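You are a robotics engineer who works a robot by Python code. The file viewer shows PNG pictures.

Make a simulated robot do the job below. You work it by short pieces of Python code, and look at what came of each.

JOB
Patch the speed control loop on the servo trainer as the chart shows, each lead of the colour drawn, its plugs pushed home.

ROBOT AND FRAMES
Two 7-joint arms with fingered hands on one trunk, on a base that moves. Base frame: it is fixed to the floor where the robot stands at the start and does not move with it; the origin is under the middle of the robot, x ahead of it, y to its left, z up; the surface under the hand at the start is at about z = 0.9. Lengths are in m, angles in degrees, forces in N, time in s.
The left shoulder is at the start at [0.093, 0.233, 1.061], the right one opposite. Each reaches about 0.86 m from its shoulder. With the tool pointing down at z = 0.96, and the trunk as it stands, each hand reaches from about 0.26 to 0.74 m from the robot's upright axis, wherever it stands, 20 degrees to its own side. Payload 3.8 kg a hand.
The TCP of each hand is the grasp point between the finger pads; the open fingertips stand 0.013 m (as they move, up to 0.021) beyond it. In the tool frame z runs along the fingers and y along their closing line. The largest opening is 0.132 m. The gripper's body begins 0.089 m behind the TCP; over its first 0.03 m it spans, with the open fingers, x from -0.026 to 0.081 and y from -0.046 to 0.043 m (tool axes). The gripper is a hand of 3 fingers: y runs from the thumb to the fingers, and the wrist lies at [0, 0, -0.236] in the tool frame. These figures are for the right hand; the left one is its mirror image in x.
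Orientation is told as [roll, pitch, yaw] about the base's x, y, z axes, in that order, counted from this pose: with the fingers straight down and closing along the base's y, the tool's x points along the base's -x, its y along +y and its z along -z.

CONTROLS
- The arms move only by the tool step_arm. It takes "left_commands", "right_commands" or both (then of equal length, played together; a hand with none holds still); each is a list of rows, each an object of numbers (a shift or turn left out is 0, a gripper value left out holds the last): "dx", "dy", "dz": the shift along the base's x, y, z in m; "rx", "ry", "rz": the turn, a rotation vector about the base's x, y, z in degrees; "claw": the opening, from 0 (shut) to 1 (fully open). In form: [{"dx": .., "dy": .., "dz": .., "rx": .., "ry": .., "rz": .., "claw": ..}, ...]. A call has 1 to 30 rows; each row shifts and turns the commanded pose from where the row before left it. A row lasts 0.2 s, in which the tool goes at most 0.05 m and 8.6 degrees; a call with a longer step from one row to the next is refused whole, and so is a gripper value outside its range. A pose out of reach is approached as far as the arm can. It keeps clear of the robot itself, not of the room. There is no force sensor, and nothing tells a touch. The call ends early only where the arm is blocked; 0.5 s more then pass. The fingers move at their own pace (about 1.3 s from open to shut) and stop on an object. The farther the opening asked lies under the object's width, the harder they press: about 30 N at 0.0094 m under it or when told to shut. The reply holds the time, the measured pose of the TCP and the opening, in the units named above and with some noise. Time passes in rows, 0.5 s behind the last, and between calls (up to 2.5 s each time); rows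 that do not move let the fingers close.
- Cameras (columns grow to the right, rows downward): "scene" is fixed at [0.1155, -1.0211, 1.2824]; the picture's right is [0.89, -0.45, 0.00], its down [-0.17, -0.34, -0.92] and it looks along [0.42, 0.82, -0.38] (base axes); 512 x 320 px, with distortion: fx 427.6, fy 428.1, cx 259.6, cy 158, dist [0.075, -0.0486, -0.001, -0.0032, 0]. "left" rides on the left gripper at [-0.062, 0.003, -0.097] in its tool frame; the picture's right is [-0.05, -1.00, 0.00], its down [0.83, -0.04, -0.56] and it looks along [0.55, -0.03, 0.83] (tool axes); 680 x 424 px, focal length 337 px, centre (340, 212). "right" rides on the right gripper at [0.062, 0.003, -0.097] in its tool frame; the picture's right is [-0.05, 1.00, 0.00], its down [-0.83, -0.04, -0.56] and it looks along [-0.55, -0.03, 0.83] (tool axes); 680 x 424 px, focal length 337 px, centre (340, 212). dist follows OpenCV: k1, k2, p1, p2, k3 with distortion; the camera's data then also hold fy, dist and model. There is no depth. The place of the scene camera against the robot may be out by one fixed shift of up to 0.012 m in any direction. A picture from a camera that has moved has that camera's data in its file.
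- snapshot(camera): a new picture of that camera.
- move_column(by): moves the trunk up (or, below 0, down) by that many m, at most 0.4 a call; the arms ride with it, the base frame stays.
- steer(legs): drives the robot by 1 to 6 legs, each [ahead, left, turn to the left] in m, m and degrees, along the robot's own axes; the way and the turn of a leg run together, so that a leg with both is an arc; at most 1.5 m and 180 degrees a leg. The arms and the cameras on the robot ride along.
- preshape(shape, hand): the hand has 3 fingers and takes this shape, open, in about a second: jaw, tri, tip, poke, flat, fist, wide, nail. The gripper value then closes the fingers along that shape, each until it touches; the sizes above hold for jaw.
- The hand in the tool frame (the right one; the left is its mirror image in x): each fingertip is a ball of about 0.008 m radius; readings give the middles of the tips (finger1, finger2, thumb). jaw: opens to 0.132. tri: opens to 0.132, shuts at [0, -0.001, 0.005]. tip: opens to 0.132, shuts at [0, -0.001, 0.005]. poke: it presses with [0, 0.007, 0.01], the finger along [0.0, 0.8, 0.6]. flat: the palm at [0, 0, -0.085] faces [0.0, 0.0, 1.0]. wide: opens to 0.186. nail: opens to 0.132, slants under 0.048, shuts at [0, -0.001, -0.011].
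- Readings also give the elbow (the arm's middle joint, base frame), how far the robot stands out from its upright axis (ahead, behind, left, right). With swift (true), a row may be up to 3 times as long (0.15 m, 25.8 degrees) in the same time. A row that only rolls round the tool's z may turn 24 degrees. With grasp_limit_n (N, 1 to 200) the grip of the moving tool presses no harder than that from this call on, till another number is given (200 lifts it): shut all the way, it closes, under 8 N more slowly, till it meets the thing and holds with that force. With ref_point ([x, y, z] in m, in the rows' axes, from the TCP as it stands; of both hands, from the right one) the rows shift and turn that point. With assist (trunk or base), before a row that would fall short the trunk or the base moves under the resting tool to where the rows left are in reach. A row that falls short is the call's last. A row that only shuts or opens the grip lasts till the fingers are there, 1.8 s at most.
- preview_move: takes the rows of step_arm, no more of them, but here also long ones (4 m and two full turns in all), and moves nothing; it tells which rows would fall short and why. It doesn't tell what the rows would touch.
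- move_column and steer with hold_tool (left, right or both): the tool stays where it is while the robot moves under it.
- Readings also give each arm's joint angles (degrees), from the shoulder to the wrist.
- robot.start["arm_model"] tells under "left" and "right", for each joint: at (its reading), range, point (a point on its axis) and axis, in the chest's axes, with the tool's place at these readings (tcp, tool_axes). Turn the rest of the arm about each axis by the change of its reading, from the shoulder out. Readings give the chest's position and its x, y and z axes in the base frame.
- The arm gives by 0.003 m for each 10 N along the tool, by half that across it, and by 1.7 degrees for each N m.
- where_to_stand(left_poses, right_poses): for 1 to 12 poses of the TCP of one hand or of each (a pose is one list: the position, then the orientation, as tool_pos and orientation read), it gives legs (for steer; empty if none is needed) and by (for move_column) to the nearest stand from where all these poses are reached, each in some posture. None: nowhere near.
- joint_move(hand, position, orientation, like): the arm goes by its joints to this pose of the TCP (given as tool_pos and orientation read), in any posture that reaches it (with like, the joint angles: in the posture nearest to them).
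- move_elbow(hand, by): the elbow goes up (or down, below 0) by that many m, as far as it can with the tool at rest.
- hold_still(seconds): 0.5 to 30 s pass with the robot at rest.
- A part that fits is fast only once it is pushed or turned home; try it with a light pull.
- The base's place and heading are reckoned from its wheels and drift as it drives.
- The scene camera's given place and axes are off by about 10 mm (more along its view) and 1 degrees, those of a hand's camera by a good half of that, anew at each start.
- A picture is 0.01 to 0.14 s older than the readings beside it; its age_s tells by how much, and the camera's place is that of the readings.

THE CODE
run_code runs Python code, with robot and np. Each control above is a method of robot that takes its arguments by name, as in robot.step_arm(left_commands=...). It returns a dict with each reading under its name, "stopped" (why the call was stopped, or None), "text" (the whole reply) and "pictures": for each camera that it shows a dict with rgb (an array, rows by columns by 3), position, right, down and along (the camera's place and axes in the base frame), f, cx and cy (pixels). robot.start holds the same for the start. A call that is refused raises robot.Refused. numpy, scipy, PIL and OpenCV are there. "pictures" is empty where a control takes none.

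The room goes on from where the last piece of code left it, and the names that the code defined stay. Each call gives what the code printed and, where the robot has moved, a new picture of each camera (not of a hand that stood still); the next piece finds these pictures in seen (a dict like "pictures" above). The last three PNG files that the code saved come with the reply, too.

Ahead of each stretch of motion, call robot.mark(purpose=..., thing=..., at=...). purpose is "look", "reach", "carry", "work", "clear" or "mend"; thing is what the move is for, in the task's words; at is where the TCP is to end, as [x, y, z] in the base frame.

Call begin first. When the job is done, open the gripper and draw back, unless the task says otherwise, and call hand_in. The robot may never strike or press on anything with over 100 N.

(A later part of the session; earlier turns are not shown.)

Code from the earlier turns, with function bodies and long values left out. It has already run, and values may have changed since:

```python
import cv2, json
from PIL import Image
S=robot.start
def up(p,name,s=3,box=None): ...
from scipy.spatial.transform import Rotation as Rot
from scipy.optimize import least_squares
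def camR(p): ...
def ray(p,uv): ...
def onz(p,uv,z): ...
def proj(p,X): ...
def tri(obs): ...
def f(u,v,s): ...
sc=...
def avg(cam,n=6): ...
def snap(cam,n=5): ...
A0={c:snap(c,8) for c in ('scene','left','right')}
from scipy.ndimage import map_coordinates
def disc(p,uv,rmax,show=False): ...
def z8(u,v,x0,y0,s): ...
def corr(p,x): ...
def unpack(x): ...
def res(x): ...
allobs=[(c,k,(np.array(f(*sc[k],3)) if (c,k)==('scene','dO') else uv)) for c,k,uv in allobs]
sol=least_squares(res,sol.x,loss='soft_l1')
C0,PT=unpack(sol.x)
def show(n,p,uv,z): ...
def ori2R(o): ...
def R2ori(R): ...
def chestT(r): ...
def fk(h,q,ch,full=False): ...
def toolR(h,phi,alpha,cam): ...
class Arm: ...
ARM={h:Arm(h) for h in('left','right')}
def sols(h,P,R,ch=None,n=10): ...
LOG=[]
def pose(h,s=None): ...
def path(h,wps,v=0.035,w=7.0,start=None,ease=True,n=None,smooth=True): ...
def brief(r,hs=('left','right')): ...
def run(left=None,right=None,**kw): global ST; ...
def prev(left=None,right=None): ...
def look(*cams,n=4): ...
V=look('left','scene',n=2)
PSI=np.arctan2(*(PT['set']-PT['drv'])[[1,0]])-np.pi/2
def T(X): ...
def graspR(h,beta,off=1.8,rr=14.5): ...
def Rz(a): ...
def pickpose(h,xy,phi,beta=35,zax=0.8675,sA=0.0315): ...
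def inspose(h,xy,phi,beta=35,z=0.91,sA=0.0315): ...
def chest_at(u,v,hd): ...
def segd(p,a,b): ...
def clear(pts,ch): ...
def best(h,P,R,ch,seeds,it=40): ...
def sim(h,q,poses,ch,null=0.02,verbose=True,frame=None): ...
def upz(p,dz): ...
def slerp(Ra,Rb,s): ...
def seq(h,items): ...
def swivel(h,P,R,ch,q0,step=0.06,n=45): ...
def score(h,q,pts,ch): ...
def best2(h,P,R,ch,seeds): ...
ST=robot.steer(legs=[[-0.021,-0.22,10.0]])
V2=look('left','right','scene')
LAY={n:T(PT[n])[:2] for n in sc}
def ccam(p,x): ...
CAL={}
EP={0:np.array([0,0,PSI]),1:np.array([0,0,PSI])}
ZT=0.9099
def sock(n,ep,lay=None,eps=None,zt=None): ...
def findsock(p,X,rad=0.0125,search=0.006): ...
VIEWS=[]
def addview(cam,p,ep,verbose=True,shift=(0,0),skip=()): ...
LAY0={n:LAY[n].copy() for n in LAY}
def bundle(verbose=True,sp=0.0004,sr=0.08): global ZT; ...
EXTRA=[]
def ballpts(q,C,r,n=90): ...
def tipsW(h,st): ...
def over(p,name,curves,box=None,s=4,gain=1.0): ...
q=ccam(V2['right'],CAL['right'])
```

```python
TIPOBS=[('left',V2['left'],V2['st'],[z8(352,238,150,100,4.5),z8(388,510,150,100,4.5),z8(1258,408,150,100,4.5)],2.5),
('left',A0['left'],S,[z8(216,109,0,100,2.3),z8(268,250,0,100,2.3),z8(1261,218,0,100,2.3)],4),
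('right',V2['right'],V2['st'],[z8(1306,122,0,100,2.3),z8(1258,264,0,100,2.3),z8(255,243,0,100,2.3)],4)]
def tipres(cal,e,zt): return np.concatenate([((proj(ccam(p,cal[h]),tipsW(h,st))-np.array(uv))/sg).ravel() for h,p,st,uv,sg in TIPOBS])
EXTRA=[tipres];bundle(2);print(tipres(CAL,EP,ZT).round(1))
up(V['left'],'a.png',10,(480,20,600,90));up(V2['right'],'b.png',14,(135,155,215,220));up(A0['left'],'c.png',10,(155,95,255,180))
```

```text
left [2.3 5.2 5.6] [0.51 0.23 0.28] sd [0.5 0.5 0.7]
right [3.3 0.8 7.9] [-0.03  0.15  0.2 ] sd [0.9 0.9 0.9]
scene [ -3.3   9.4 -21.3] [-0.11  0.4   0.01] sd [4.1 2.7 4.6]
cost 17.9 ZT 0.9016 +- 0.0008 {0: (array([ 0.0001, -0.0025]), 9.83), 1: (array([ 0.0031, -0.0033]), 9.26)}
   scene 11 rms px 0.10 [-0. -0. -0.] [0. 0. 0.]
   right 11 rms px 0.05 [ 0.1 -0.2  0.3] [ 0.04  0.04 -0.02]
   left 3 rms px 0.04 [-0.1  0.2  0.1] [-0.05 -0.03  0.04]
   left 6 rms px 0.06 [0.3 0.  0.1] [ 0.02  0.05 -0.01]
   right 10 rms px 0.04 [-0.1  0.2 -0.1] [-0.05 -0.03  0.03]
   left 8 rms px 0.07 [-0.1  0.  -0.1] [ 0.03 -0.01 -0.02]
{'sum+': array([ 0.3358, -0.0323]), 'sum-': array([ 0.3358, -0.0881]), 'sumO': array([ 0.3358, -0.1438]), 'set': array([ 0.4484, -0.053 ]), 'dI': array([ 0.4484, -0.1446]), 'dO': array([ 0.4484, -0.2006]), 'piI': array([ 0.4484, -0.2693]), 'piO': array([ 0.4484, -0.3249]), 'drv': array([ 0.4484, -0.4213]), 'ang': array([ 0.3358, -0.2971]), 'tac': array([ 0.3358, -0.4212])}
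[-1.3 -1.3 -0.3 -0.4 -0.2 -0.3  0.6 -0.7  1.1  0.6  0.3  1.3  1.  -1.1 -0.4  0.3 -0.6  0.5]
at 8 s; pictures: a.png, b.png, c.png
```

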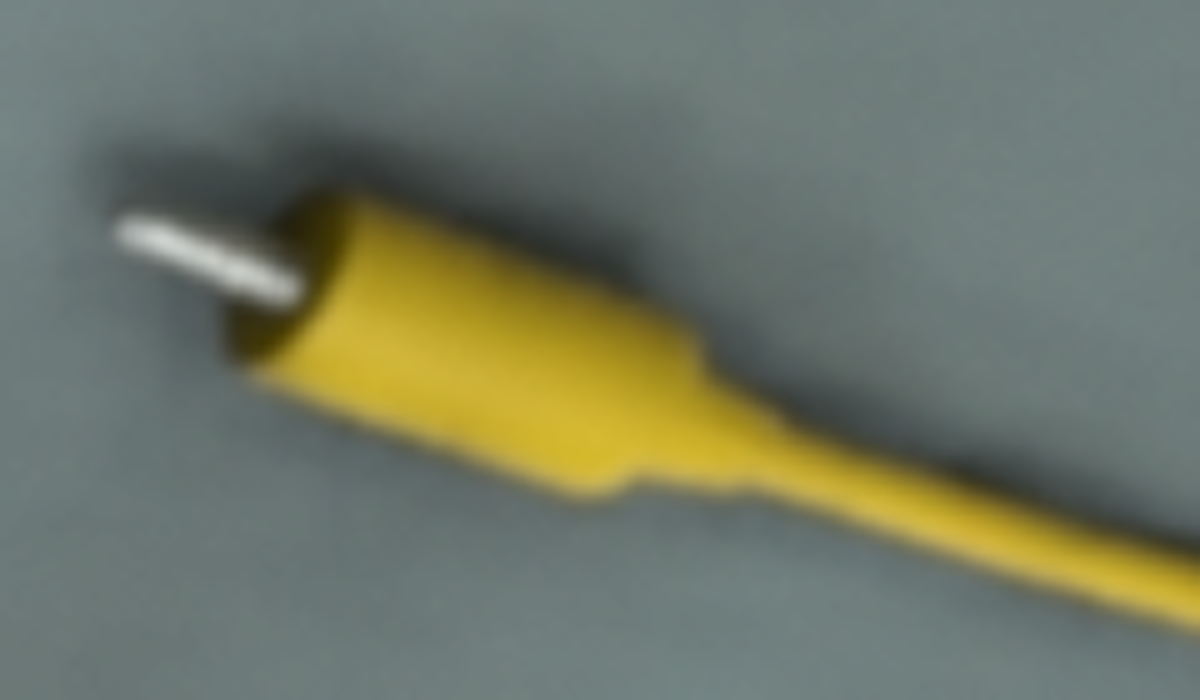

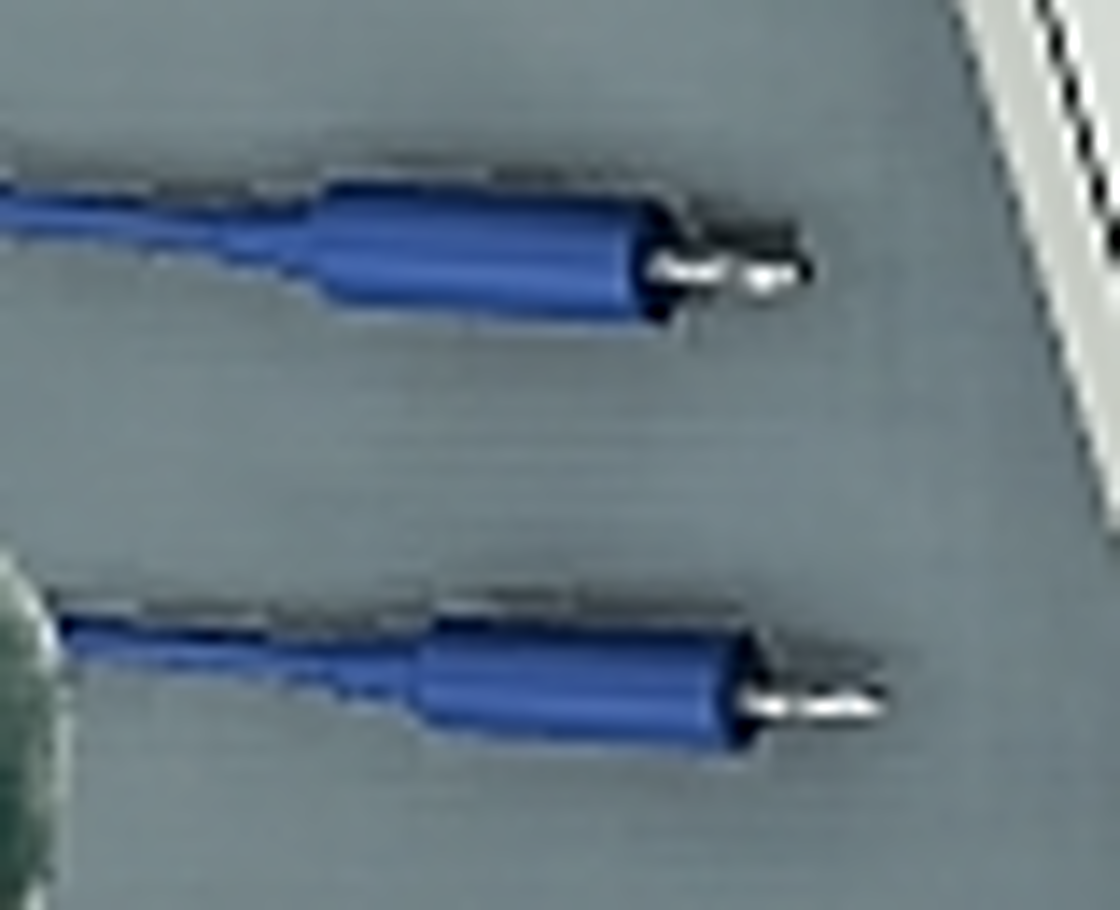

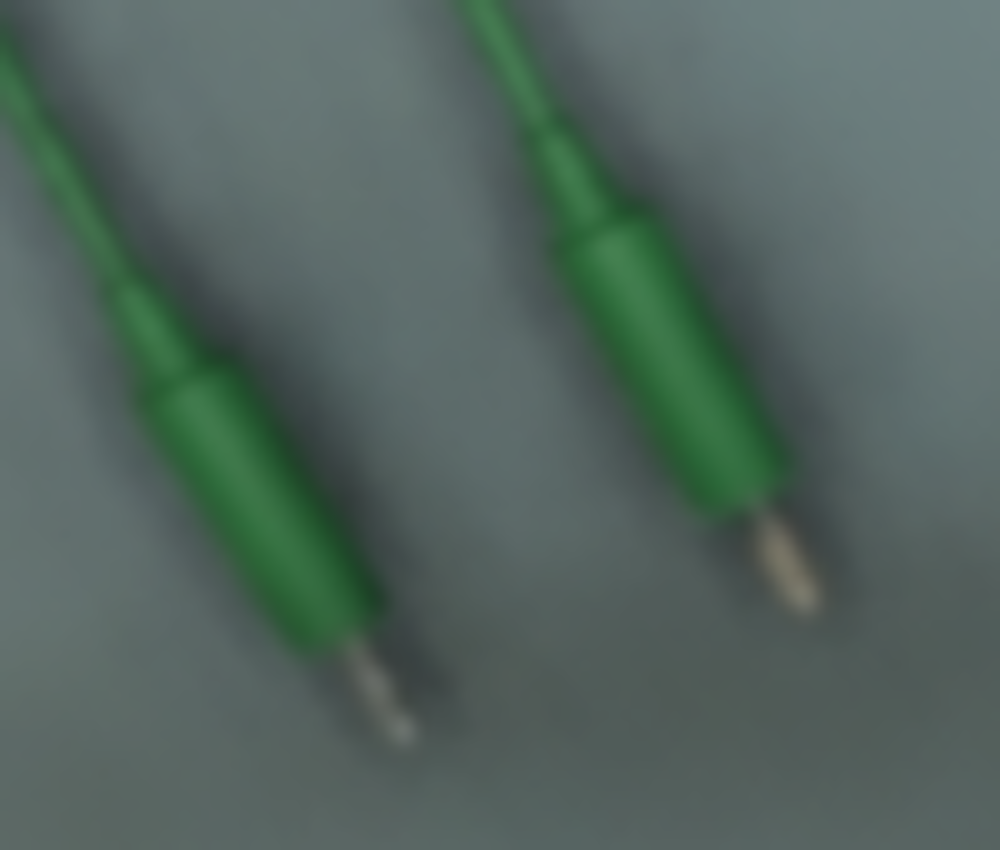

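```python
from scipy.ndimage import gaussian_filter
SH=dict(r=0.006,L=0.031,pin=0.0135,pr=0.002,bL=0.011,b0=0.004,b1=0.0025)
def chroma(p,col):
    g=p['rgb'].astype(float);R,G,B=g[...,0],g[...,1],g[...,2]
    s={'y':np.minimum(R,G*1.15)-B,'r':R-np.maximum(G,B),'g':G-np.maximum(R,B*1.25),'b':B-np.maximum(R,G)*1.05}[col]
    return s/(g.max(2)+35)
def frame(a):
    e1=np.cross(a,[0.3,0.5,0.81]);e1/=np.linalg.norm(e1);return e1,np.cross(a,e1)
def sil(q,F,a,sh,n=14):
    """outline points of the plug body (F: middle of its front face, a: toward the pin) and outward 3D offsets"""
    r,L=sh['r'],sh['L'];v=q['position']-F;h=v@a;w=v-h*a;D=np.linalg.norm(w);e1=w/D;e2=np.cross(a,e1);t0=np.arccos(r/D)
    P=[];N=[]
    for sg in(1,-1):
        d=np.cos(t0)*e1+sg*np.sin(t0)*e2
        for s in np.linspace(0.07,0.93,n): P.append(F-a*L*s+r*d);N.append(d)
    for C,o in((F,a),(F-a*L,-a)):
        facing=(q['position']-C)@o>0
        ts=np.linspace(t0,2*np.pi-t0,15)[1:-1] if facing else np.linspace(-t0,t0,15)[1:-1]
        for t in ts:
            d=np.cos(t)*e1+np.sin(t)*e2;tg=np.cross(a,d);X=C+r*d;nn=np.cross(tg,X-q['position']);nn/=np.linalg.norm(nn)
            P.append(X);N.append(nn if nn@(X-(F-a*L/2))>0 else -nn)
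    lat=np.abs((np.array(P)-F)@e2);keep=np.ones(len(P));keep[2*n:2*n+13]=lat[2*n:2*n+13]>0.0028;keep[2*n+13:]=lat[2*n+13:]>0.0044
    return np.array(P),np.array(N),keep
def drawplug(q,F,a,sh=None):
    sh=sh or SH;P,N,k=sil(q,F,a,sh);e1,e2=frame(a);t=np.linspace(0,2*np.pi,10,endpoint=False)
    ring=lambda C,r:C+r*(np.cos(t)[:,None]*e1+np.sin(t)[:,None]*e2)
    return [proj(q,P),(proj(q,np.vstack([ring(F+a*sh['pin'],sh['pr']),F+a*sh['pin'],F,F+a*sh['pin']/2])),(0,255,255)),(proj(q,ring(F-a*(sh['L']+sh['bL']),sh['b1'])),(255,255,255))]
def edges(q,ch_,F,a,sh,rad):
    P,N,keep=sil(q,F,a,sh);u=proj(q,P);nn=proj(q,P+N*1e-4)-u;nn/=np.linalg.norm(nn,axis=1)[:,None]
    ts=np.arange(-rad-2,rad+2.01,0.2);E=np.zeros_like(u);W=np.zeros(len(u));H,Wd=ch_.shape
    for i in range(len(u)):
        if not keep[i] or not(2<u[i,0]<Wd-3 and 2<u[i,1]<H-3): continue
        pts=u[i]+ts[:,None]*nn[i];v=map_coordinates(ch_,pts.T[::-1],order=1,mode='nearest');d=-np.convolve(np.gradient(v),np.ones(5)/5,'same');d[:8]=d[-8:]=0
        j=np.argmax(d);drop=v[max(j-10,0)]-v[min(j+10,len(v)-1)]
        if drop<0.10: continue
        w=np.clip(d-0.4*d[j],0,None);w[np.abs(np.arange(len(ts))-j)>12]=0
        E[i]=u[i]+nn[i]*(ts*w).sum()/w.sum();W[i]=min(1,drop/0.3)
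    return E,nn,W
def dirv(az,el): return np.array([np.cos(el)*np.cos(az),np.cos(el)*np.sin(az),np.sin(el)])
def fitplug(views,col,F,a,prior=None,shape=False,rads=(7,4,2.5,2),verbose=True,pts=()):
    """views: calibrated pictures; prior(F,a)->residuals; pts: (view,uv,s,sigma) marked points s along the axis"""
    chs=[chroma(q,col) for q in views];sh=dict(SH);F=np.array(F,float);a=np.array(a,float)/np.linalg.norm(a)
    for rad in rads:
        ed=[edges(q,c,F,a,sh,rad) for q,c in zip(views,chs)];e1,e2=frame(a)
        def un(x):
            aa=a+e1*x[3]/30+e2*x[4]/30;s2=dict(sh)
            if shape: s2['r']+=x[5]/1000;s2['L']+=x[6]/1000
            return F+x[:3]/1000,aa/np.linalg.norm(aa),s2
        def rs(x):
            F2,a2,s2=un(x);r=[]
            for q,(E,nn,W) in zip(views,ed):
                r.append(((proj(q,sil(q,F2,a2,s2)[0])-E)*nn).sum(1)*W/0.5)
            for q,uv,s,sg in pts: r.append((proj(q,F2+a2*s)-uv)/sg)
            if prior: r.append(np.atleast_1d(prior(F2,a2)))
            r.append(x/30)
            return np.concatenate(r)
        s=least_squares(rs,np.zeros(7 if shape else 5),loss='cauchy',f_scale=max(1.0,rad/2.5));F,a,sh=un(s.x)
    if verbose:
        sd=np.sqrt(np.diag(np.linalg.pinv(s.jac.T@s.jac)))
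        print('F',F,'a',a,'az %.1f el %.1f'%(np.degrees(np.arctan2(a[1],a[0])),np.degrees(np.arcsin(a[2]))),'n',[int((W>0).sum()) for E,n_,W in ed],'cost %.1f'%s.cost,'sd',sd.round(2),('r %.2f L %.2f'%(sh['r']*1000,sh['L']*1000) if shape else ''))
    return F,a,sh
def cal(p,c): return ccam(p,CAL[c])
def crop(q,X,name,curves,half=45,s=8,gain=1.0):
    u=proj(q,X);return over(q,name,curves,(u[0]-half*1.3,u[1]-half,u[0]+half*1.3,u[1]+half),s,gain)
qa,qb=cal(V['left'],'left'),cal(A0['right'],'right')
Fy,e=tri([(qa,z8(290,278,480,20,10)),(qb,z8(455,618,440,90,6))]);print(Fy,e)
Ty,e=tri([(qa,z8(118,228,480,20,10)),(qb,z8(499,570,440,90,6))]);print(Ty,e,np.linalg.norm(Ty-Fy))
Fy,ay,sh=fitplug([qa,qb],'y',Fy,dirv(np.radians(150),0),shape=True,prior=lambda F,a:[a[2]/0.02])
crop(qa,Fy-ay*.012,'a.png',drawplug(qa,Fy,ay,sh),40,10);crop(qb,Fy-ay*.012,'b.png',drawplug(qb,Fy,ay,sh),25,14)
```

```text
[0.5412 0.1159 0.8584] [array([0.9, 0.1]), array([ 0.1, -0.4])]
[0.5291 0.1226 0.8588] [array([0.6, 0.1]), array([ 0.1, -0.3])] 0.013853427946869267
F [0.5415 0.1153 0.8589] a [-0.8454  0.5341  0.0011] az 147.7 el 0.1 n [42, 42] cost 10.1 sd [0.19 0.16 0.27 0.29 0.41 0.05 0.44] r 6.10 L 27.41
at 8 s; pictures: a.png, b.png
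```

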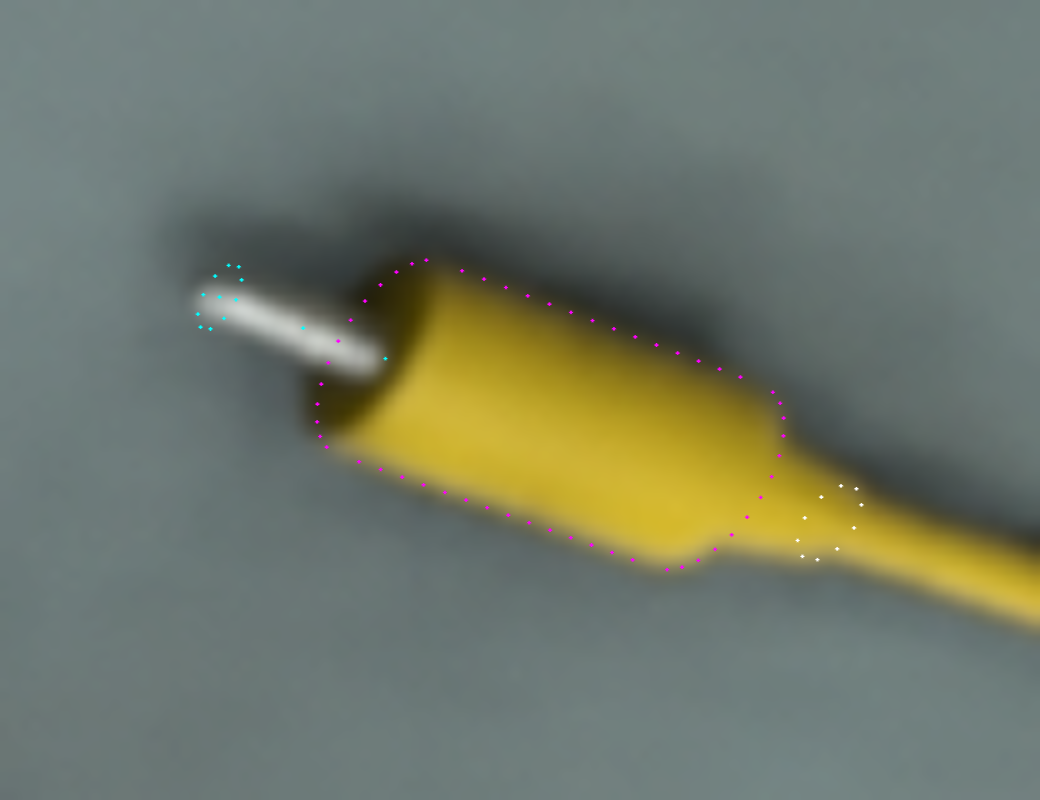

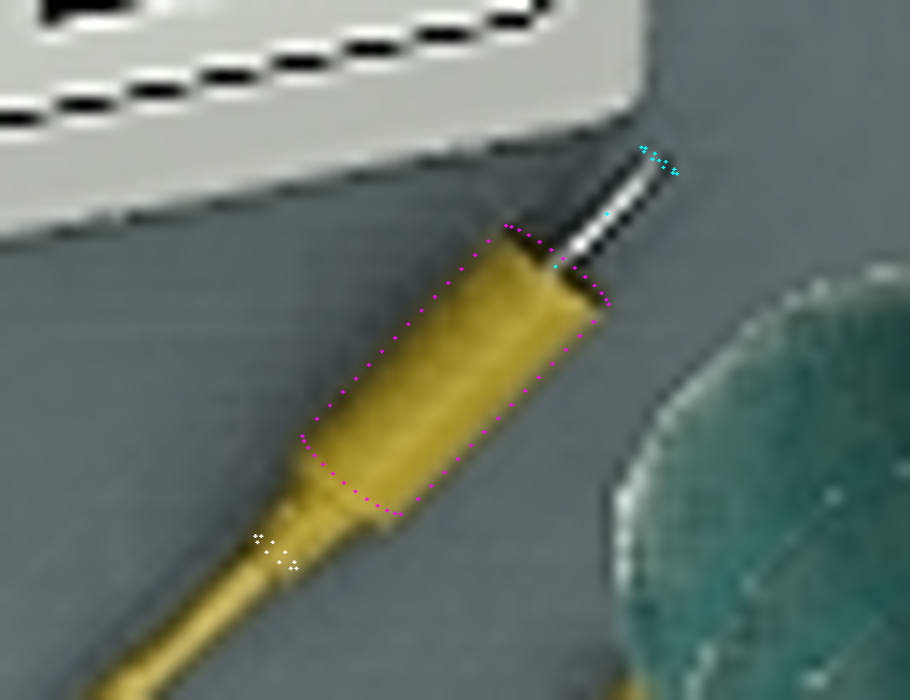

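```python
SH.update(r=0.00605,L=0.030,pin=0.014,bL=0.011)
def conv(X,e0,e1,vec=False):
    R=Rot.from_euler('z',EP[e1][2]-EP[e0][2]).as_matrix()
    return R@X if vec else R@(np.array(X)-np.r_[EP[e0][:2],0])+np.r_[EP[e1][:2],0]
CUR=1
def RTc(): return Rot.from_euler('z',EP[CUR][2]).as_matrix()
def toT(X): return (np.array(X)-np.r_[EP[CUR][:2],0])@RTc()
def fromT(X): return RTc()@np.array(X)+np.r_[EP[CUR][:2],0]
qr=cal(V2['right'],'right');qs=cal(A0['scene'],'scene')
print('chart edge T',toT(onz(qr,f(985,530,2.3),0.86)),toT(onz(qr,f(1050,970,2.3),1.08)))
def grasp(h,F,a,beta=35,sA=0.032,clr=0.0):
    """TCP pose for a plug lying on the table: F front face, a pin direction"""
    R,c,*_=graspR(h,beta,off=1.95,rr=14.05);Rp=Rz(np.degrees(np.arctan2(a[1],a[0])));Rt=Rp@R
    return F+Rp@(c+[-sA,0,clr])-Rt@[0,-0.0005,0.005],Rt
Fy1,ay1=conv(Fy+ay*0.0008,0,1),conv(ay,0,1,True)
G,RG=grasp('left',Fy1,ay1);print(G,R2ori(RG))
H=G-RG[:,2]*0.065
def check(h,rows,st=None,every=3):
    st=st or ST;A=ARM[h];ch=chestT(st);q=np.array(st[h+'_joint angles'],float);P,R,_,_=A.fk(q,ch);Fm=RTc()
    for i,x in enumerate(rows):
        P=P+[x.get(k,0) for k in('dx','dy','dz')];R=Rot.from_rotvec([x.get(k,0) for k in('rx','ry','rz')],degrees=True).as_matrix()@R
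        q,*_=A.ik(P,R,q,ch,it=12,null=0.05);q,e,m,pts=A.ik(P,R,q,ch,it=5,null=0)
        if i%every==0 or i==len(rows)-1: print(i+1,q.round(),'elbowT',toT(pts[3]).round(2),'wristT',toT(pts[5]).round(2),'err %.3f m %d'%(e,m),{k:round(float(v),2) for k,v in clear(pts@Fm,(Fm.T@ch[0],ch[1]@Fm)).items()})
    return q
P,R=pose('left')
rows=path('left',[([0.53,0.085,0.995],slerp(R,RG,0.75),0.2),(H,RG,0.2)])
check('left',rows);prev(left=rows);
```

```text
chart edge T [ 0.557  -0.2084  0.86  ] [ 0.6454 -0.219   1.08  ]
[0.5645 0.0958 0.8675] [  8.7478  18.5322 -23.6601]
1 [128.  84. -69. 115. -57.  89.  45.] elbowT [0.24 0.26 1.16] wristT [0.4  0.02 1.23] err 0.000 m 25 {'wall': 0.16, 'table': 0.19, 'trunk': 0.26}
4 [126.  77. -70. 102. -58.  97.  22.] elbowT [0.27 0.24 1.16] wristT [0.45 0.01 1.23] err 0.000 m 17 {'wall': 0.18, 'table': 0.19, 'trunk': 0.28}
7 [127.  69. -72.  88. -61. 107.  -4.] elbowT [0.3  0.21 1.15] wristT [0.51 0.   1.23] err 0.000 m 8 {'wall': 0.21, 'table': 0.18, 'trunk': 0.29}
10 [129.  61. -76.  74. -66. 114. -30.] elbowT [0.33 0.17 1.16] wristT [ 0.56 -0.01  1.23] err 0.000 m 1 {'wall': 0.25, 'table': 0.19, 'trunk': 0.27}
13 [134.  53. -87.  61. -70. 115. -59.] elbowT [0.34 0.12 1.17] wristT [ 0.59 -0.03  1.22] err 0.000 m 0 {'wall': 0.3, 'table': 0.19, 'trunk': 0.26}
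16 [132.  45. -92.  53. -76. 111. -83.] elbowT [0.36 0.08 1.15] wristT [ 0.62 -0.07  1.17] err 0.000 m 4 {'wall': 0.34, 'table': 0.18, 'trunk': 0.24}
18 [131.  41. -95.  49. -78. 108. -91.] elbowT [0.36 0.06 1.14] wristT [ 0.63 -0.08  1.15] err 0.000 m 6 {'wall': 0.35, 'table': 0.18, 'trunk': 0.23}
18 rows: every row is in reach
left fingertips at the last pose, as now bent (base frame): [[0.603, 0.105, 0.925], [0.582, 0.114, 0.932], [0.563, 0.049, 0.92]]
at 8 s; pictures: scene
```

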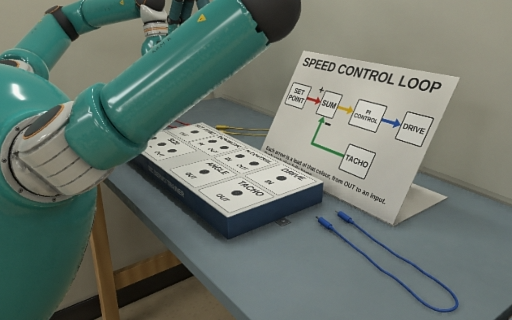

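```python
def withclaw(rows,c,i=0):
    rows=[dict(x) for x in rows]
    for x in rows: x.pop('claw',None)
    rows[i]['claw']=c;return rows
rows=withclaw(path('left',[([0.52,0.08,0.965],slerp(R,RG,0.72)),(H,RG)]),0.2,2)
robot.mark(purpose='reach',thing='yellow lead, first plug',at=G.tolist())
run(left=rows);print('err',pose('left')[0]-H,Rot.from_matrix(pose('left')[1]@RG.T).as_rotvec(degrees=True))
```

```text
t 11.9 stopped None chest [0.0444, -0.2134, 1.0466] base [0.0006, -0.2282, 9.1]
left [0.5795, 0.0777, 0.928] [8.7, 18.9, -23.3] w 0.0256 tips [[-0.0125, 0.0217, 0.0057], [0.0121, 0.0207, 0.0043], [-0.0004, -0.0221, 0.0047]] q [133.2, 40.9, -99.3, 49.0, -73.9, 107.1, -91.8] elbow [0.3541, 0.1125, 1.1458]
err [ 0.0002 -0.0009 -0.0004] [0.105  0.3554 0.3754]
at 12 s; pictures: scene, left
```

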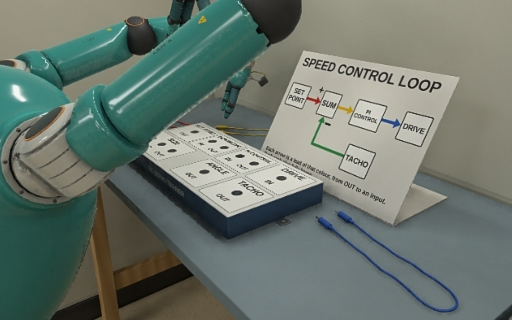

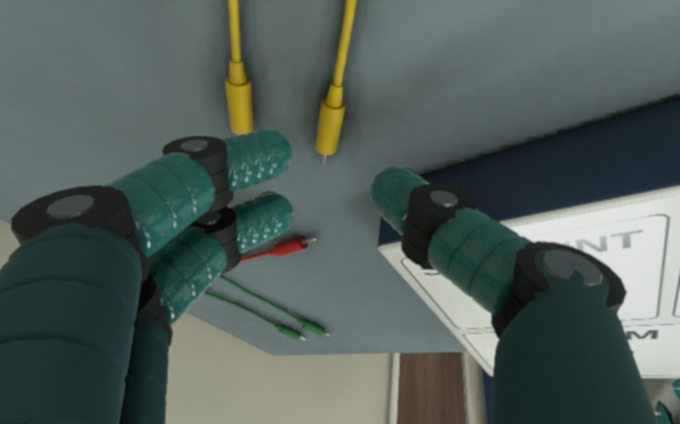

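```python
V3=look('left','right')
for d,h in((LOG[0],'left'),(V2,'left'),(V3,'left'),(LOG[0],'right'),(V2,'right'),(V3,'right')):
    P,R=pose(h,d['st']);p=d[h];print(h,R.T@(p['position']-P),(R.T@camR(p)).T.ravel())
q3=cal(V3['left'],'left')
print(tri([(q3,(324,153)),(cal(V['left'],'left'),z8(290,278,480,20,10))]))
ZP=0.8589
F1,a1,sh=fitplug([q3],'y',Fy1,ay1,prior=lambda F,a:[a[2]/0.01,(F[2]-ZP)/0.0003],shape=True)
F2,a2,sh2=fitplug([q3],'y',onz(q3,(242,134),ZP),dirv(np.radians(156),0),prior=lambda F,a:[a[2]/0.01,(F[2]-ZP)/0.0003],shape=True)
print('predicted',Fy1,ay1)
over(q3,'a.png',drawplug(q3,F1,a1,sh)+drawplug(q3,F2,a2,sh2)+[ballpts(q3,C,0.008,40) for C in tipsW('left',ST)],(200,40,450,260),5);
```

```text
left [-0.0635  0.0035 -0.0971] [-0.0557 -0.9984 -0.0027  0.8311 -0.045  -0.5542  0.5533 -0.0331  0.8324]
left [-0.0631  0.0025 -0.097 ] [-0.0537 -0.9986 -0.0009  0.8288 -0.0441 -0.558   0.5571 -0.0308  0.8299]
left [-0.0626  0.0034 -0.0976] [-0.0503 -0.9987  0.0018  0.831  -0.0428 -0.5546  0.5539 -0.0263  0.8322]
right [ 0.0633  0.0036 -0.0973] [-0.0516  0.9987 -0.     -0.8295 -0.0429 -0.5567 -0.556  -0.0288  0.8307]
right [ 0.0625  0.0027 -0.0967] [-0.0508  0.9987 -0.0004 -0.8304 -0.0423 -0.5556 -0.5549 -0.0279  0.8315]
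right [ 0.0612  0.0024 -0.0984] [-0.0512  0.9987  0.0015 -0.8306 -0.0417 -0.5553 -0.5544 -0.0298  0.8316]
(array([0.5417, 0.1143, 0.8556]), [array([-0.4, -0.2]), array([-0.3,  0.4])])
F [0.5481 0.1092 0.8589] a [-0.8412  0.5406 -0.002 ] az 147.3 el -0.1 n [42] cost 5.8 sd [0.33 0.24 0.3  0.28 0.28 0.06 0.44] r 6.20 L 27.74
F [0.5738 0.149  0.8589] a [-0.8388  0.5444 -0.0016] az 147.0 el -0.1 n [42] cost 2.9 sd [0.26 0.31 0.3  0.32 0.22 0.05 0.41] r 6.13 L 27.74
predicted [0.545  0.1095 0.8589] [-0.8401  0.5425  0.0011]
at 12 s; pictures: a.png
```

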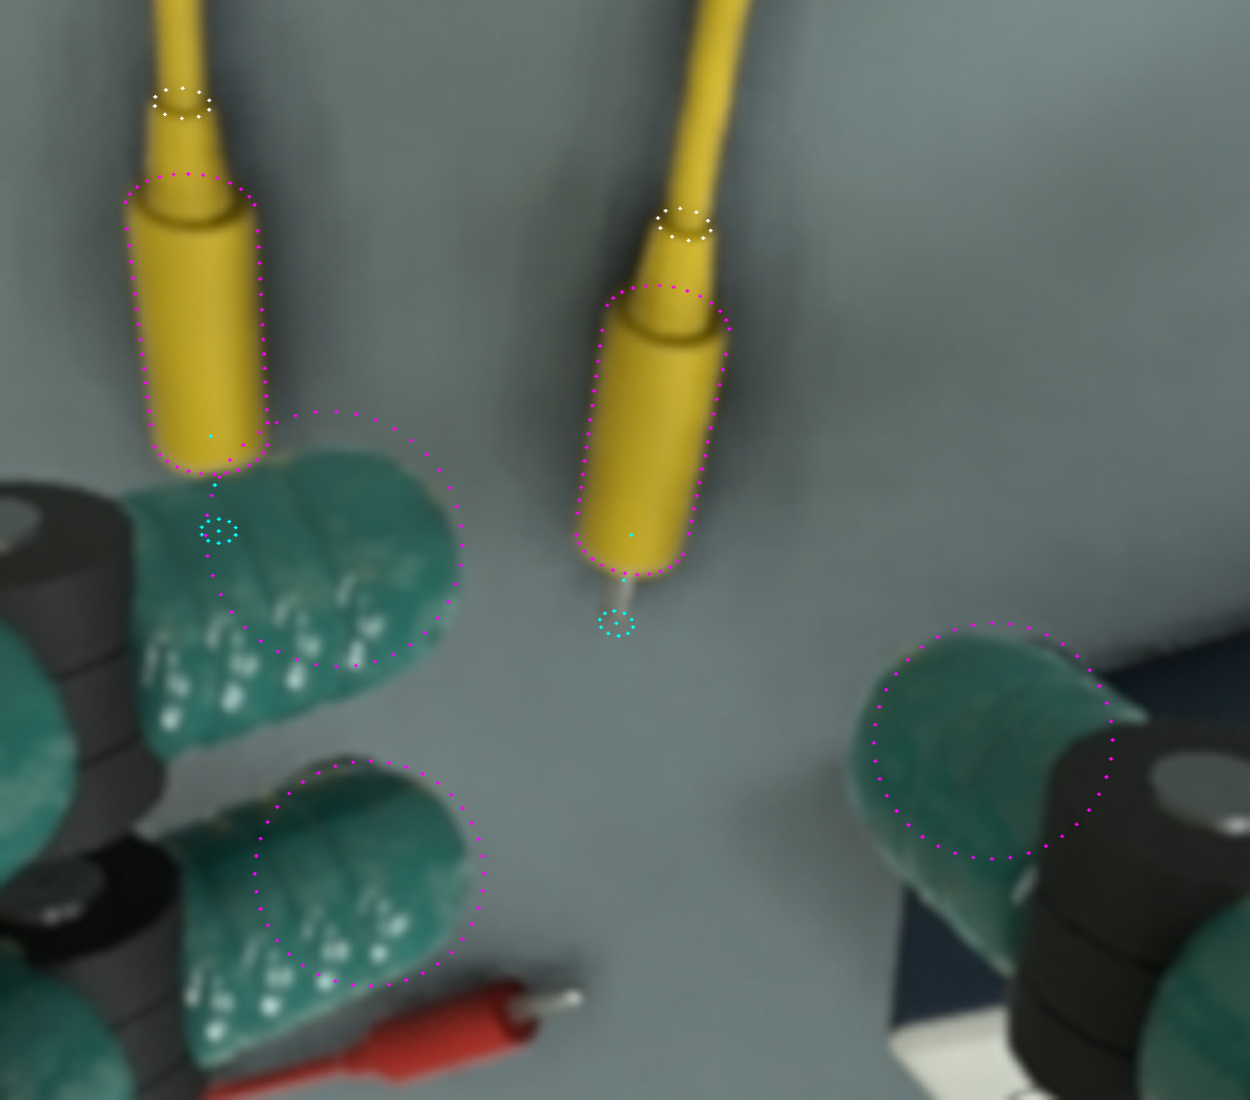

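```python
SH.update(r=0.0061,L=0.028,pin=0.014,bL=0.011,b1=0.0027)
def orth(M): return Rot.from_matrix(M).as_matrix()
MOUNT={'left':(np.array([-0.0625,0.003,-0.0972]),orth(np.array([[-0.0523,-0.9986,0],[0.8303,-0.0435,-0.5556],[0.5548,-0.0291,0.8315]]).T)),
       'right':(np.array([0.0625,0.003,-0.0972]),orth(np.array([[-0.0523,0.9986,0],[-0.8303,-0.0435,-0.5556],[-0.5548,-0.0291,0.8315]]).T))}
def tool(h,p):
    R=orth(camR(p))@MOUNT[h][1].T;return p['position']-R@MOUNT[h][0],R
POBS=[]
def plugobs(name,cam,p,ep,F,a,sg=0.5,verbose=True):
    q=cal(p,cam);F,a,_=fitplug([q],name[0],F,a,prior=lambda F,a:[a[2]/0.01,(F[2]-ZP)/0.001],verbose=verbose)
    POBS.append(dict(name=name,cam=cam,p={k:v for k,v in p.items() if k!='rgb'},ep=ep,uv=proj(q,np.array([F,F-a*SH['L']])),sg=sg));return F,a
PLUG={}
PLUG['y1']=plugobs('y1','left',V['left'],0,Fy,ay);plugobs('y1','right',A0['right'],0,Fy,ay);plugobs('y1','left',V3['left'],1,F1,a1)
ql=cal(A0['left'],'left')
for n,uv,uv3 in(('g1',f(437,365,2.3),(299,336)),('g2',f(529,335,2.3),(322,331))):
    PLUG[n]=plugobs(n,'left',A0['left'],0,onz(ql,uv,ZP),dirv(np.radians(202),0));plugobs(n,'left',V3['left'],1,onz(q3,uv3,ZP),dirv(np.radians(202),0),0.8)
def bundle(verbose=1,sp=0.0003,sr=0.05):
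    global ZT,ZP
    eps=sorted(EP);ns=list(LAY);cams=['left','right','scene'];pn=[n for n in PLUG if sum(o['name']==n for o in POBS)>1]
    po=[o for o in POBS if o['name'] in pn]
    keys=[]
    for v in VIEWS+po:
        k=(v['cam'],tuple(v['p']['position'].round(4)));v['key']=k
        if k not in keys: keys.append(k)
    def un(x):
        cal_={c:x[6*i:6*i+6] for i,c in enumerate(cams)};k=18
        e={ep:x[k+3*i:k+3*i+3] for i,ep in enumerate(eps)};k+=3*len(eps)
        zt,zp=x[k:k+2];k+=2;u=x[k:k+2];k+=2
        lay={n:np.array([u[0] if LAY0[n][0]<0.4 else u[1],x[k+i]]) for i,n in enumerate(ns)};k+=len(ns)
        pl={n:x[k+3*i:k+3*i+3] for i,n in enumerate(pn)};k+=3*len(pn)
        return cal_,e,zt,zp,lay,pl,dict(zip(keys,x[k:].reshape(-1,6)))
    def rs(x,split=False):
        cal_,e,zt,zp,lay,pl,nz=un(x);r=[];cc={}
        for v in VIEWS+po:
            if v['key'] not in cc: cc[v['key']]=ccam(v['p'],cal_[v['cam']]+nz[v['key']]*(v['cam']!='scene'))
        for v in VIEWS:
            X=np.array([sock(n,v['ep'],lay,e,zt) for n in v['o']])
            r.append(((proj(cc[v['key']],X)-np.array(list(v['o'].values())))/0.2).ravel())
        for o in po:
            u,v_,an=pl[o['name']];l={'F':np.array([u,v_]),'B':np.array([u-np.cos(an)*SH['L'],v_-np.sin(an)*SH['L']])}
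            r.append(((proj(cc[o['key']],np.array([sock(n,o['ep'],l,e,zp) for n in 'FB']))-o['uv'])/o['sg']).ravel())
        if split: return r
        z=np.array(list(nz.values()));r.append((z[:,:3]/sp).ravel());r.append((z[:,3:]/np.radians(sr)).ravel())
        for c in cams: k=2 if c=='scene' else 1;r+=[cal_[c][:3]/(0.005*k),cal_[c][3:]/np.radians(0.4*k)]
        r.append((lay['piI']-LAY0['piI'])/1e-5)
        for i in eps[1:]: r.append((e[i]-e[i-1])/[0.01,0.01,0.02])
        r.append(np.array([lay[n][1]-LAY0[n][1] for n in ns])/0.01)
        for fn in EXTRA: r.append(fn(cal_,e,zt))
        return np.concatenate(r)
    def t0(n):
        F,a=PLUG[n];R=Rot.from_euler('z',EP[0][2]).as_matrix();F=(F-np.r_[EP[0][:2],0])@R;a=a@R;return [F[0],F[1],np.arctan2(a[1],a[0])]
    x0=np.r_[np.concatenate([CAL[c] for c in cams]),np.concatenate([EP[e] for e in eps]),ZT,ZP,LAY['sum+'][0],LAY['set'][0],[LAY[n][1] for n in ns],np.ravel([t0(n) for n in pn]),np.zeros(6*len(keys))]
    s=least_squares(rs,x0,x_scale=0.001,loss='soft_l1',f_scale=2.0,max_nfev=15)
    cal_,e,ZT,ZP,lay,pl,nz=un(s.x);CAL.update(cal_);EP.update(e);LAY.update(lay)
    for n in pn: PLUG[n]=(sock('F',0,{'F':pl[n][:2]},None,ZP),dirv(pl[n][2]+EP[0][2],0))
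    if verbose:
        sd=np.sqrt(np.diag(np.linalg.pinv(s.jac.T@s.jac)))
        for i,c in enumerate(cams[:2]): print(c,(CAL[c][:3]*1000).round(1),np.degrees(CAL[c][3:]).round(2),'sd',(sd[6*i:6*i+3]*1000).round(1))
        print('cost %.1f'%s.cost,'ZT %.4f +- %.4f ZP %.4f +- %.4f'%(ZT,sd[18+3*len(eps)],ZP,sd[19+3*len(eps)]),{k:(v[:2].round(4),round(float(np.degrees(v[2])),2)) for k,v in EP.items()})
        if verbose>1:
            for v,r_ in zip(VIEWS+po,rs(s.x,True)): z=nz[v['key']];print('  ',v['cam'],v.get('name') or len(v['o']),'rms sig %.2f'%(np.sqrt((r_**2).mean())),(z[:3]*1000).round(1),np.degrees(z[3:]).round(2))
bundle(2);print(tipres(CAL,EP,ZT).round(1))
```

```text
F [0.5414 0.1153 0.8583] a [-0.8439  0.5365  0.0052] az 147.6 el 0.3 n [42] cost 4.5 sd [0.59 0.67 1.21 0.26 0.39] 
F [0.5416 0.1148 0.8593] a [-0.8508  0.5254  0.0003] az 148.3 el 0.0 n [42] cost 4.1 sd [0.86 0.75 1.2  0.65 0.4 ] 
F [0.5485 0.1089 0.8596] a [-0.8412  0.5407 -0.0037] az 147.3 el -0.2 n [42] cost 6.4 sd [0.62 0.47 0.87 0.3  0.3 ] 
F [0.239  0.3006 0.8447] a [-0.931  -0.365  -0.0012] az -158.6 el -0.1 n [42] cost 8.8 sd [2.   2.16 4.58 0.55 0.3 ] 
F [0.1953 0.3316 0.8376] a [-0.9262 -0.377   0.0022] az -157.9 el 0.1 n [42] cost 6.0 sd [7.64 5.03 2.76 1.56 0.57] 
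F [0.2623 0.2495 0.8582] a [-0.9269 -0.3754 -0.0006] az -158.0 el -0.0 n [42] cost 8.3 sd [0.75 0.72 1.82 0.7  0.36] 
F [0.2261 0.2737 0.8417] a [-0.9204 -0.3909  0.002 ] az -157.0 el 0.1 n [42] cost 5.6 sd [6.5  3.73 2.48 1.35 0.47] 
left [2.7 5.3 5.5] [0.55 0.24 0.3 ] sd [0.4 0.4 0.5]
right [2.8 1.  7.7] [-0.05  0.13  0.22] sd [0.8 0.8 0.8]
cost 28.8 ZT 0.9012 +- 0.0007 ZP 0.8579 +- 0.0007 {0: (array([ 0.0006, -0.0034]), 9.82), 1: (array([ 0.0039, -0.0035]), 9.23)}
   scene 11 rms sig 0.47 [ 0. -0.  0.] [-0. -0.  0.]
   right 11 rms sig 0.25 [ 0.1 -0.2  0.3] [ 0.04  0.02 -0.03]
   left 3 rms sig 0.23 [-0.1  0.1  0. ] [-0.03 -0.04  0.03]
   left 6 rms sig 0.34 [0.3 0.  0.1] [ 0.01  0.04 -0.02]
   right 10 rms sig 0.26 [-0.1  0.3 -0.2] [-0.04 -0.03  0.03]
   left 8 rms sig 0.28 [-0.  -0.1 -0.1] [ 0.02 -0.01  0.  ]
   left y1 rms sig 0.11 [0.3 0.  0.1] [ 0.01  0.04 -0.02]
   right y1 rms sig 0.37 [ 0.1 -0.2  0.3] [ 0.04  0.02 -0.03]
   left y1 rms sig 0.36 [0.1 0.1 0.1] [-0.    0.03 -0.01]
   left g1 rms sig 0.76 [-0.1  0.1  0. ] [-0.03 -0.04  0.03]
   left g1 rms sig 0.95 [0.1 0.1 0.1] [-0.    0.03 -0.01]
   left g2 rms sig 0.19 [-0.1  0.1  0. ] [-0.03 -0.04  0.03]
   left g2 rms sig 0.88 [0.1 0.1 0.1] [-0.    0.03 -0.01]
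[-1.8 -1.4 -0.7 -0.5 -0.7 -0.4  0.3 -0.7  0.8  0.6 -0.1  1.2  1.4 -1.2 -0.1  0.1 -0.1  0.4]
at 12 s; pictures: none, as the robot has not moved
```

```python
def grasp(h,F,a,beta=35,sA=0.0315,clr=0.0):
    R,c,*_=graspR(h,beta,off=1.9,rr=14.0);Rp=Rz(np.degrees(np.arctan2(a[1],a[0])));Rt=Rp@R
    return F+Rp@(c+[-sA,0,clr])-Rt@[0,-0.0005,0.005],Rt
def now(h): return tool(h,robot.snapshot(camera=h)['pictures'][h])
def go(h,wps,claw=None,ci=0,v=0.035,w=7.0,n=None,dry=False,**kw):
    rows=path(h,wps,v=v,w=w,start=now(h),n=n)
    if claw is not None: rows=withclaw(rows,claw,ci)
    if dry: return rows
    run(**{h:rows},**kw);P,R=now(h)
    print('  off target mm',((P-wps[-1][0])*1000).round(1),'deg',Rot.from_matrix(R@wps[-1][1].T).as_rotvec(degrees=True).round(2))
def plugnow(n): return conv(PLUG[n][0],0,CUR),conv(PLUG[n][1],0,CUR,True)
F1,a1=plugnow('y1');print(F1,a1)
G,RG=grasp('left',F1,a1,clr=0.0003);print(G)
go('left',[(G,RG)],v=0.016)
V4=look('left');q4=cal(V4['left'],'left')
def tipsC(h,p,st=None): P,R=tool(h,p);return P+np.array((st or ST)[h+'_fingertips'])@R.T
print('tips z',tipsC('left',V4['left'])[:,2]-0.008-(ZP-0.0061))
F4,a4,sh=fitplug([q4],'y',F1,a1,prior=lambda F,a:[a[2]/0.01,(F[2]-ZP)/0.0003],shape=True)
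over(q4,'a.png',drawplug(q4,F1,a1)+[ballpts(q4,C,0.008,40) for C in tipsC('left',V4['left'])],(200,60,450,280),5);
```

```text
[0.547  0.1092 0.8579] [-0.8393  0.5437  0.    ]
[0.5661 0.0958 0.8667]
t 13.5 stopped None chest [0.0443, -0.2134, 1.0467] base [0.0006, -0.2282, 9.1]
left [0.566, 0.0951, 0.8672] [8.8, 18.3, -23.9] w 0.0257 tips [[-0.0125, 0.0217, 0.0057], [0.0121, 0.0207, 0.0043], [-0.0004, -0.0221, 0.0047]] q [128.4, 46.4, -99.6, 60.0, -75.7, 99.9, -87.4] elbow [0.3467, 0.1491, 1.1223]
  off target mm [ 0.7 -1.6  1.8] deg [-0.07 -0.25 -0.07]
tips z [0.0026 0.0115 0.001 ]
F [0.5476 0.1068 0.8579] a [-0.8383  0.5452 -0.003 ] az 147.0 el -0.2 n [42] cost 6.6 sd [0.39 0.27 0.3  0.25 0.29 0.05 0.49] r 6.03 L 27.77
at 14 s; pictures: scene, left, a.png
```

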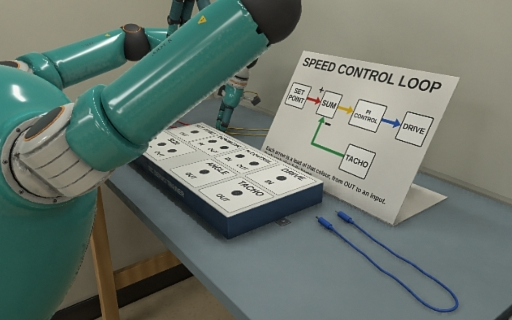

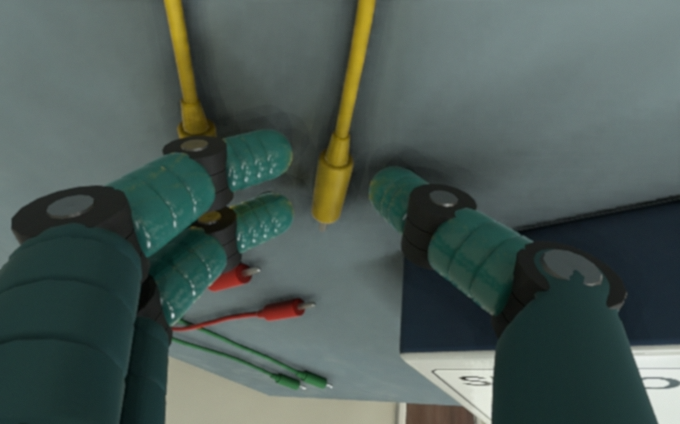

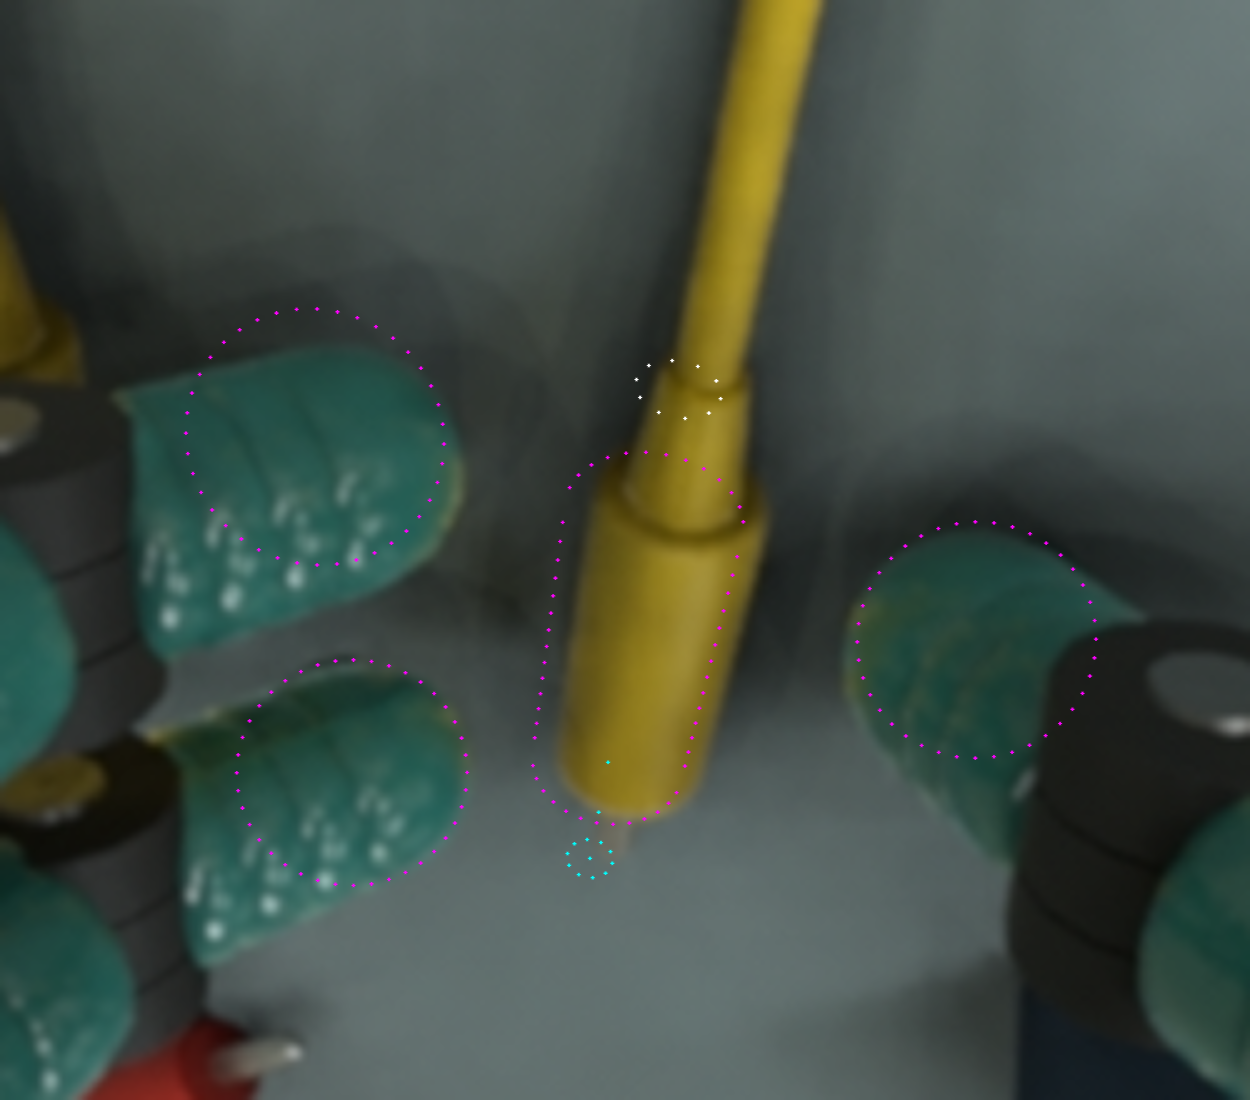

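```python
SH['r']=0.00603
def intool(h,p,F,a):
    P,R=tool(h,p);return R.T@(F-P),R.T@a
def where(h,Ft,at,tips):
    for n,c in zip(('A','B','T'),np.array(tips)):
        d=c-Ft;s=-d@at;print('   ',n,'s %.1f radial %.1f'%(s*1000,np.linalg.norm(d+s*at)*1000),end='')
    print('  theta %.1f'%np.degrees(np.arcsin(at[2])))
Ft,at=intool('left',V4['left'],F4,a4);print(Ft,at);where('left',Ft,at,[[-.012,.021,.005],[.012,.021,.005],[0,-.022,.0045]])
run(left=[{'dz':-0.0012}])
run(left=[{'claw':0.0}],grasp_limit_n=6)
V5=look('left');q5=cal(V5['left'],'left')
F5,a5,sh=fitplug([q5],'y',F4,a4,prior=lambda F,a:[a[2]/0.05,(F[2]-ZP)/0.001])
Ft,at=intool('left',V5['left'],F5,a5);print(Ft,at);where('left',Ft,at,ST['left_fingertips'])
over(q5,'a.png',drawplug(q5,F5,a5)+[ballpts(q5,C,0.008,40) for C in tipsC('left',V5['left'])],(230,90,430,260),6);
```

```text
[0.0182 0.0012 0.0176] [0.9368 0.1094 0.3324]
    A s 30.3 radial 23.3    B s 7.8 radial 23.0    T s 23.9 radial 21.6  theta 19.4
t 14.2 stopped None chest [0.0439, -0.2137, 1.0467] base [0.0006, -0.2282, 9.1]
left [0.5653, 0.0949, 0.868] [8.7, 18.2, -23.9] w 0.0252 tips [[-0.0125, 0.0217, 0.0057], [0.0121, 0.0207, 0.0043], [-0.0006, -0.0211, 0.0036]] q [128.3, 46.5, -99.5, 60.0, -75.7, 99.8, -87.4] elbow [0.3467, 0.1491, 1.1223]
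t 15.5 stopped None chest [0.0442, -0.2134, 1.0466] base [0.0006, -0.2282, 9.1]
left [0.565, 0.0957, 0.8673] [8.9, 18.1, -23.8] w 0.0032 tips [[-0.0114, 0.0101, 0.0059], [0.0117, 0.0083, 0.0068], [0.0006, -0.012, 0.004]] q [128.3, 46.7, -99.6, 60.4, -75.9, 99.7, -87.2] elbow [0.3426, 0.1487, 1.1269]
F [0.5455 0.1105 0.8558] a [-0.8292  0.5589  0.0036] az 146.0 el 0.2 n [33] cost 17.0 sd [1.09 0.65 0.93 0.64 0.69] 
[0.0201 0.0013 0.019 ] [0.9363 0.1276 0.3271]
    A s 32.7 radial 13.3    B s 11.0 radial 12.2    T s 24.9 radial 12.8  theta 19.1
at 15 s; pictures: scene, left, a.png
```

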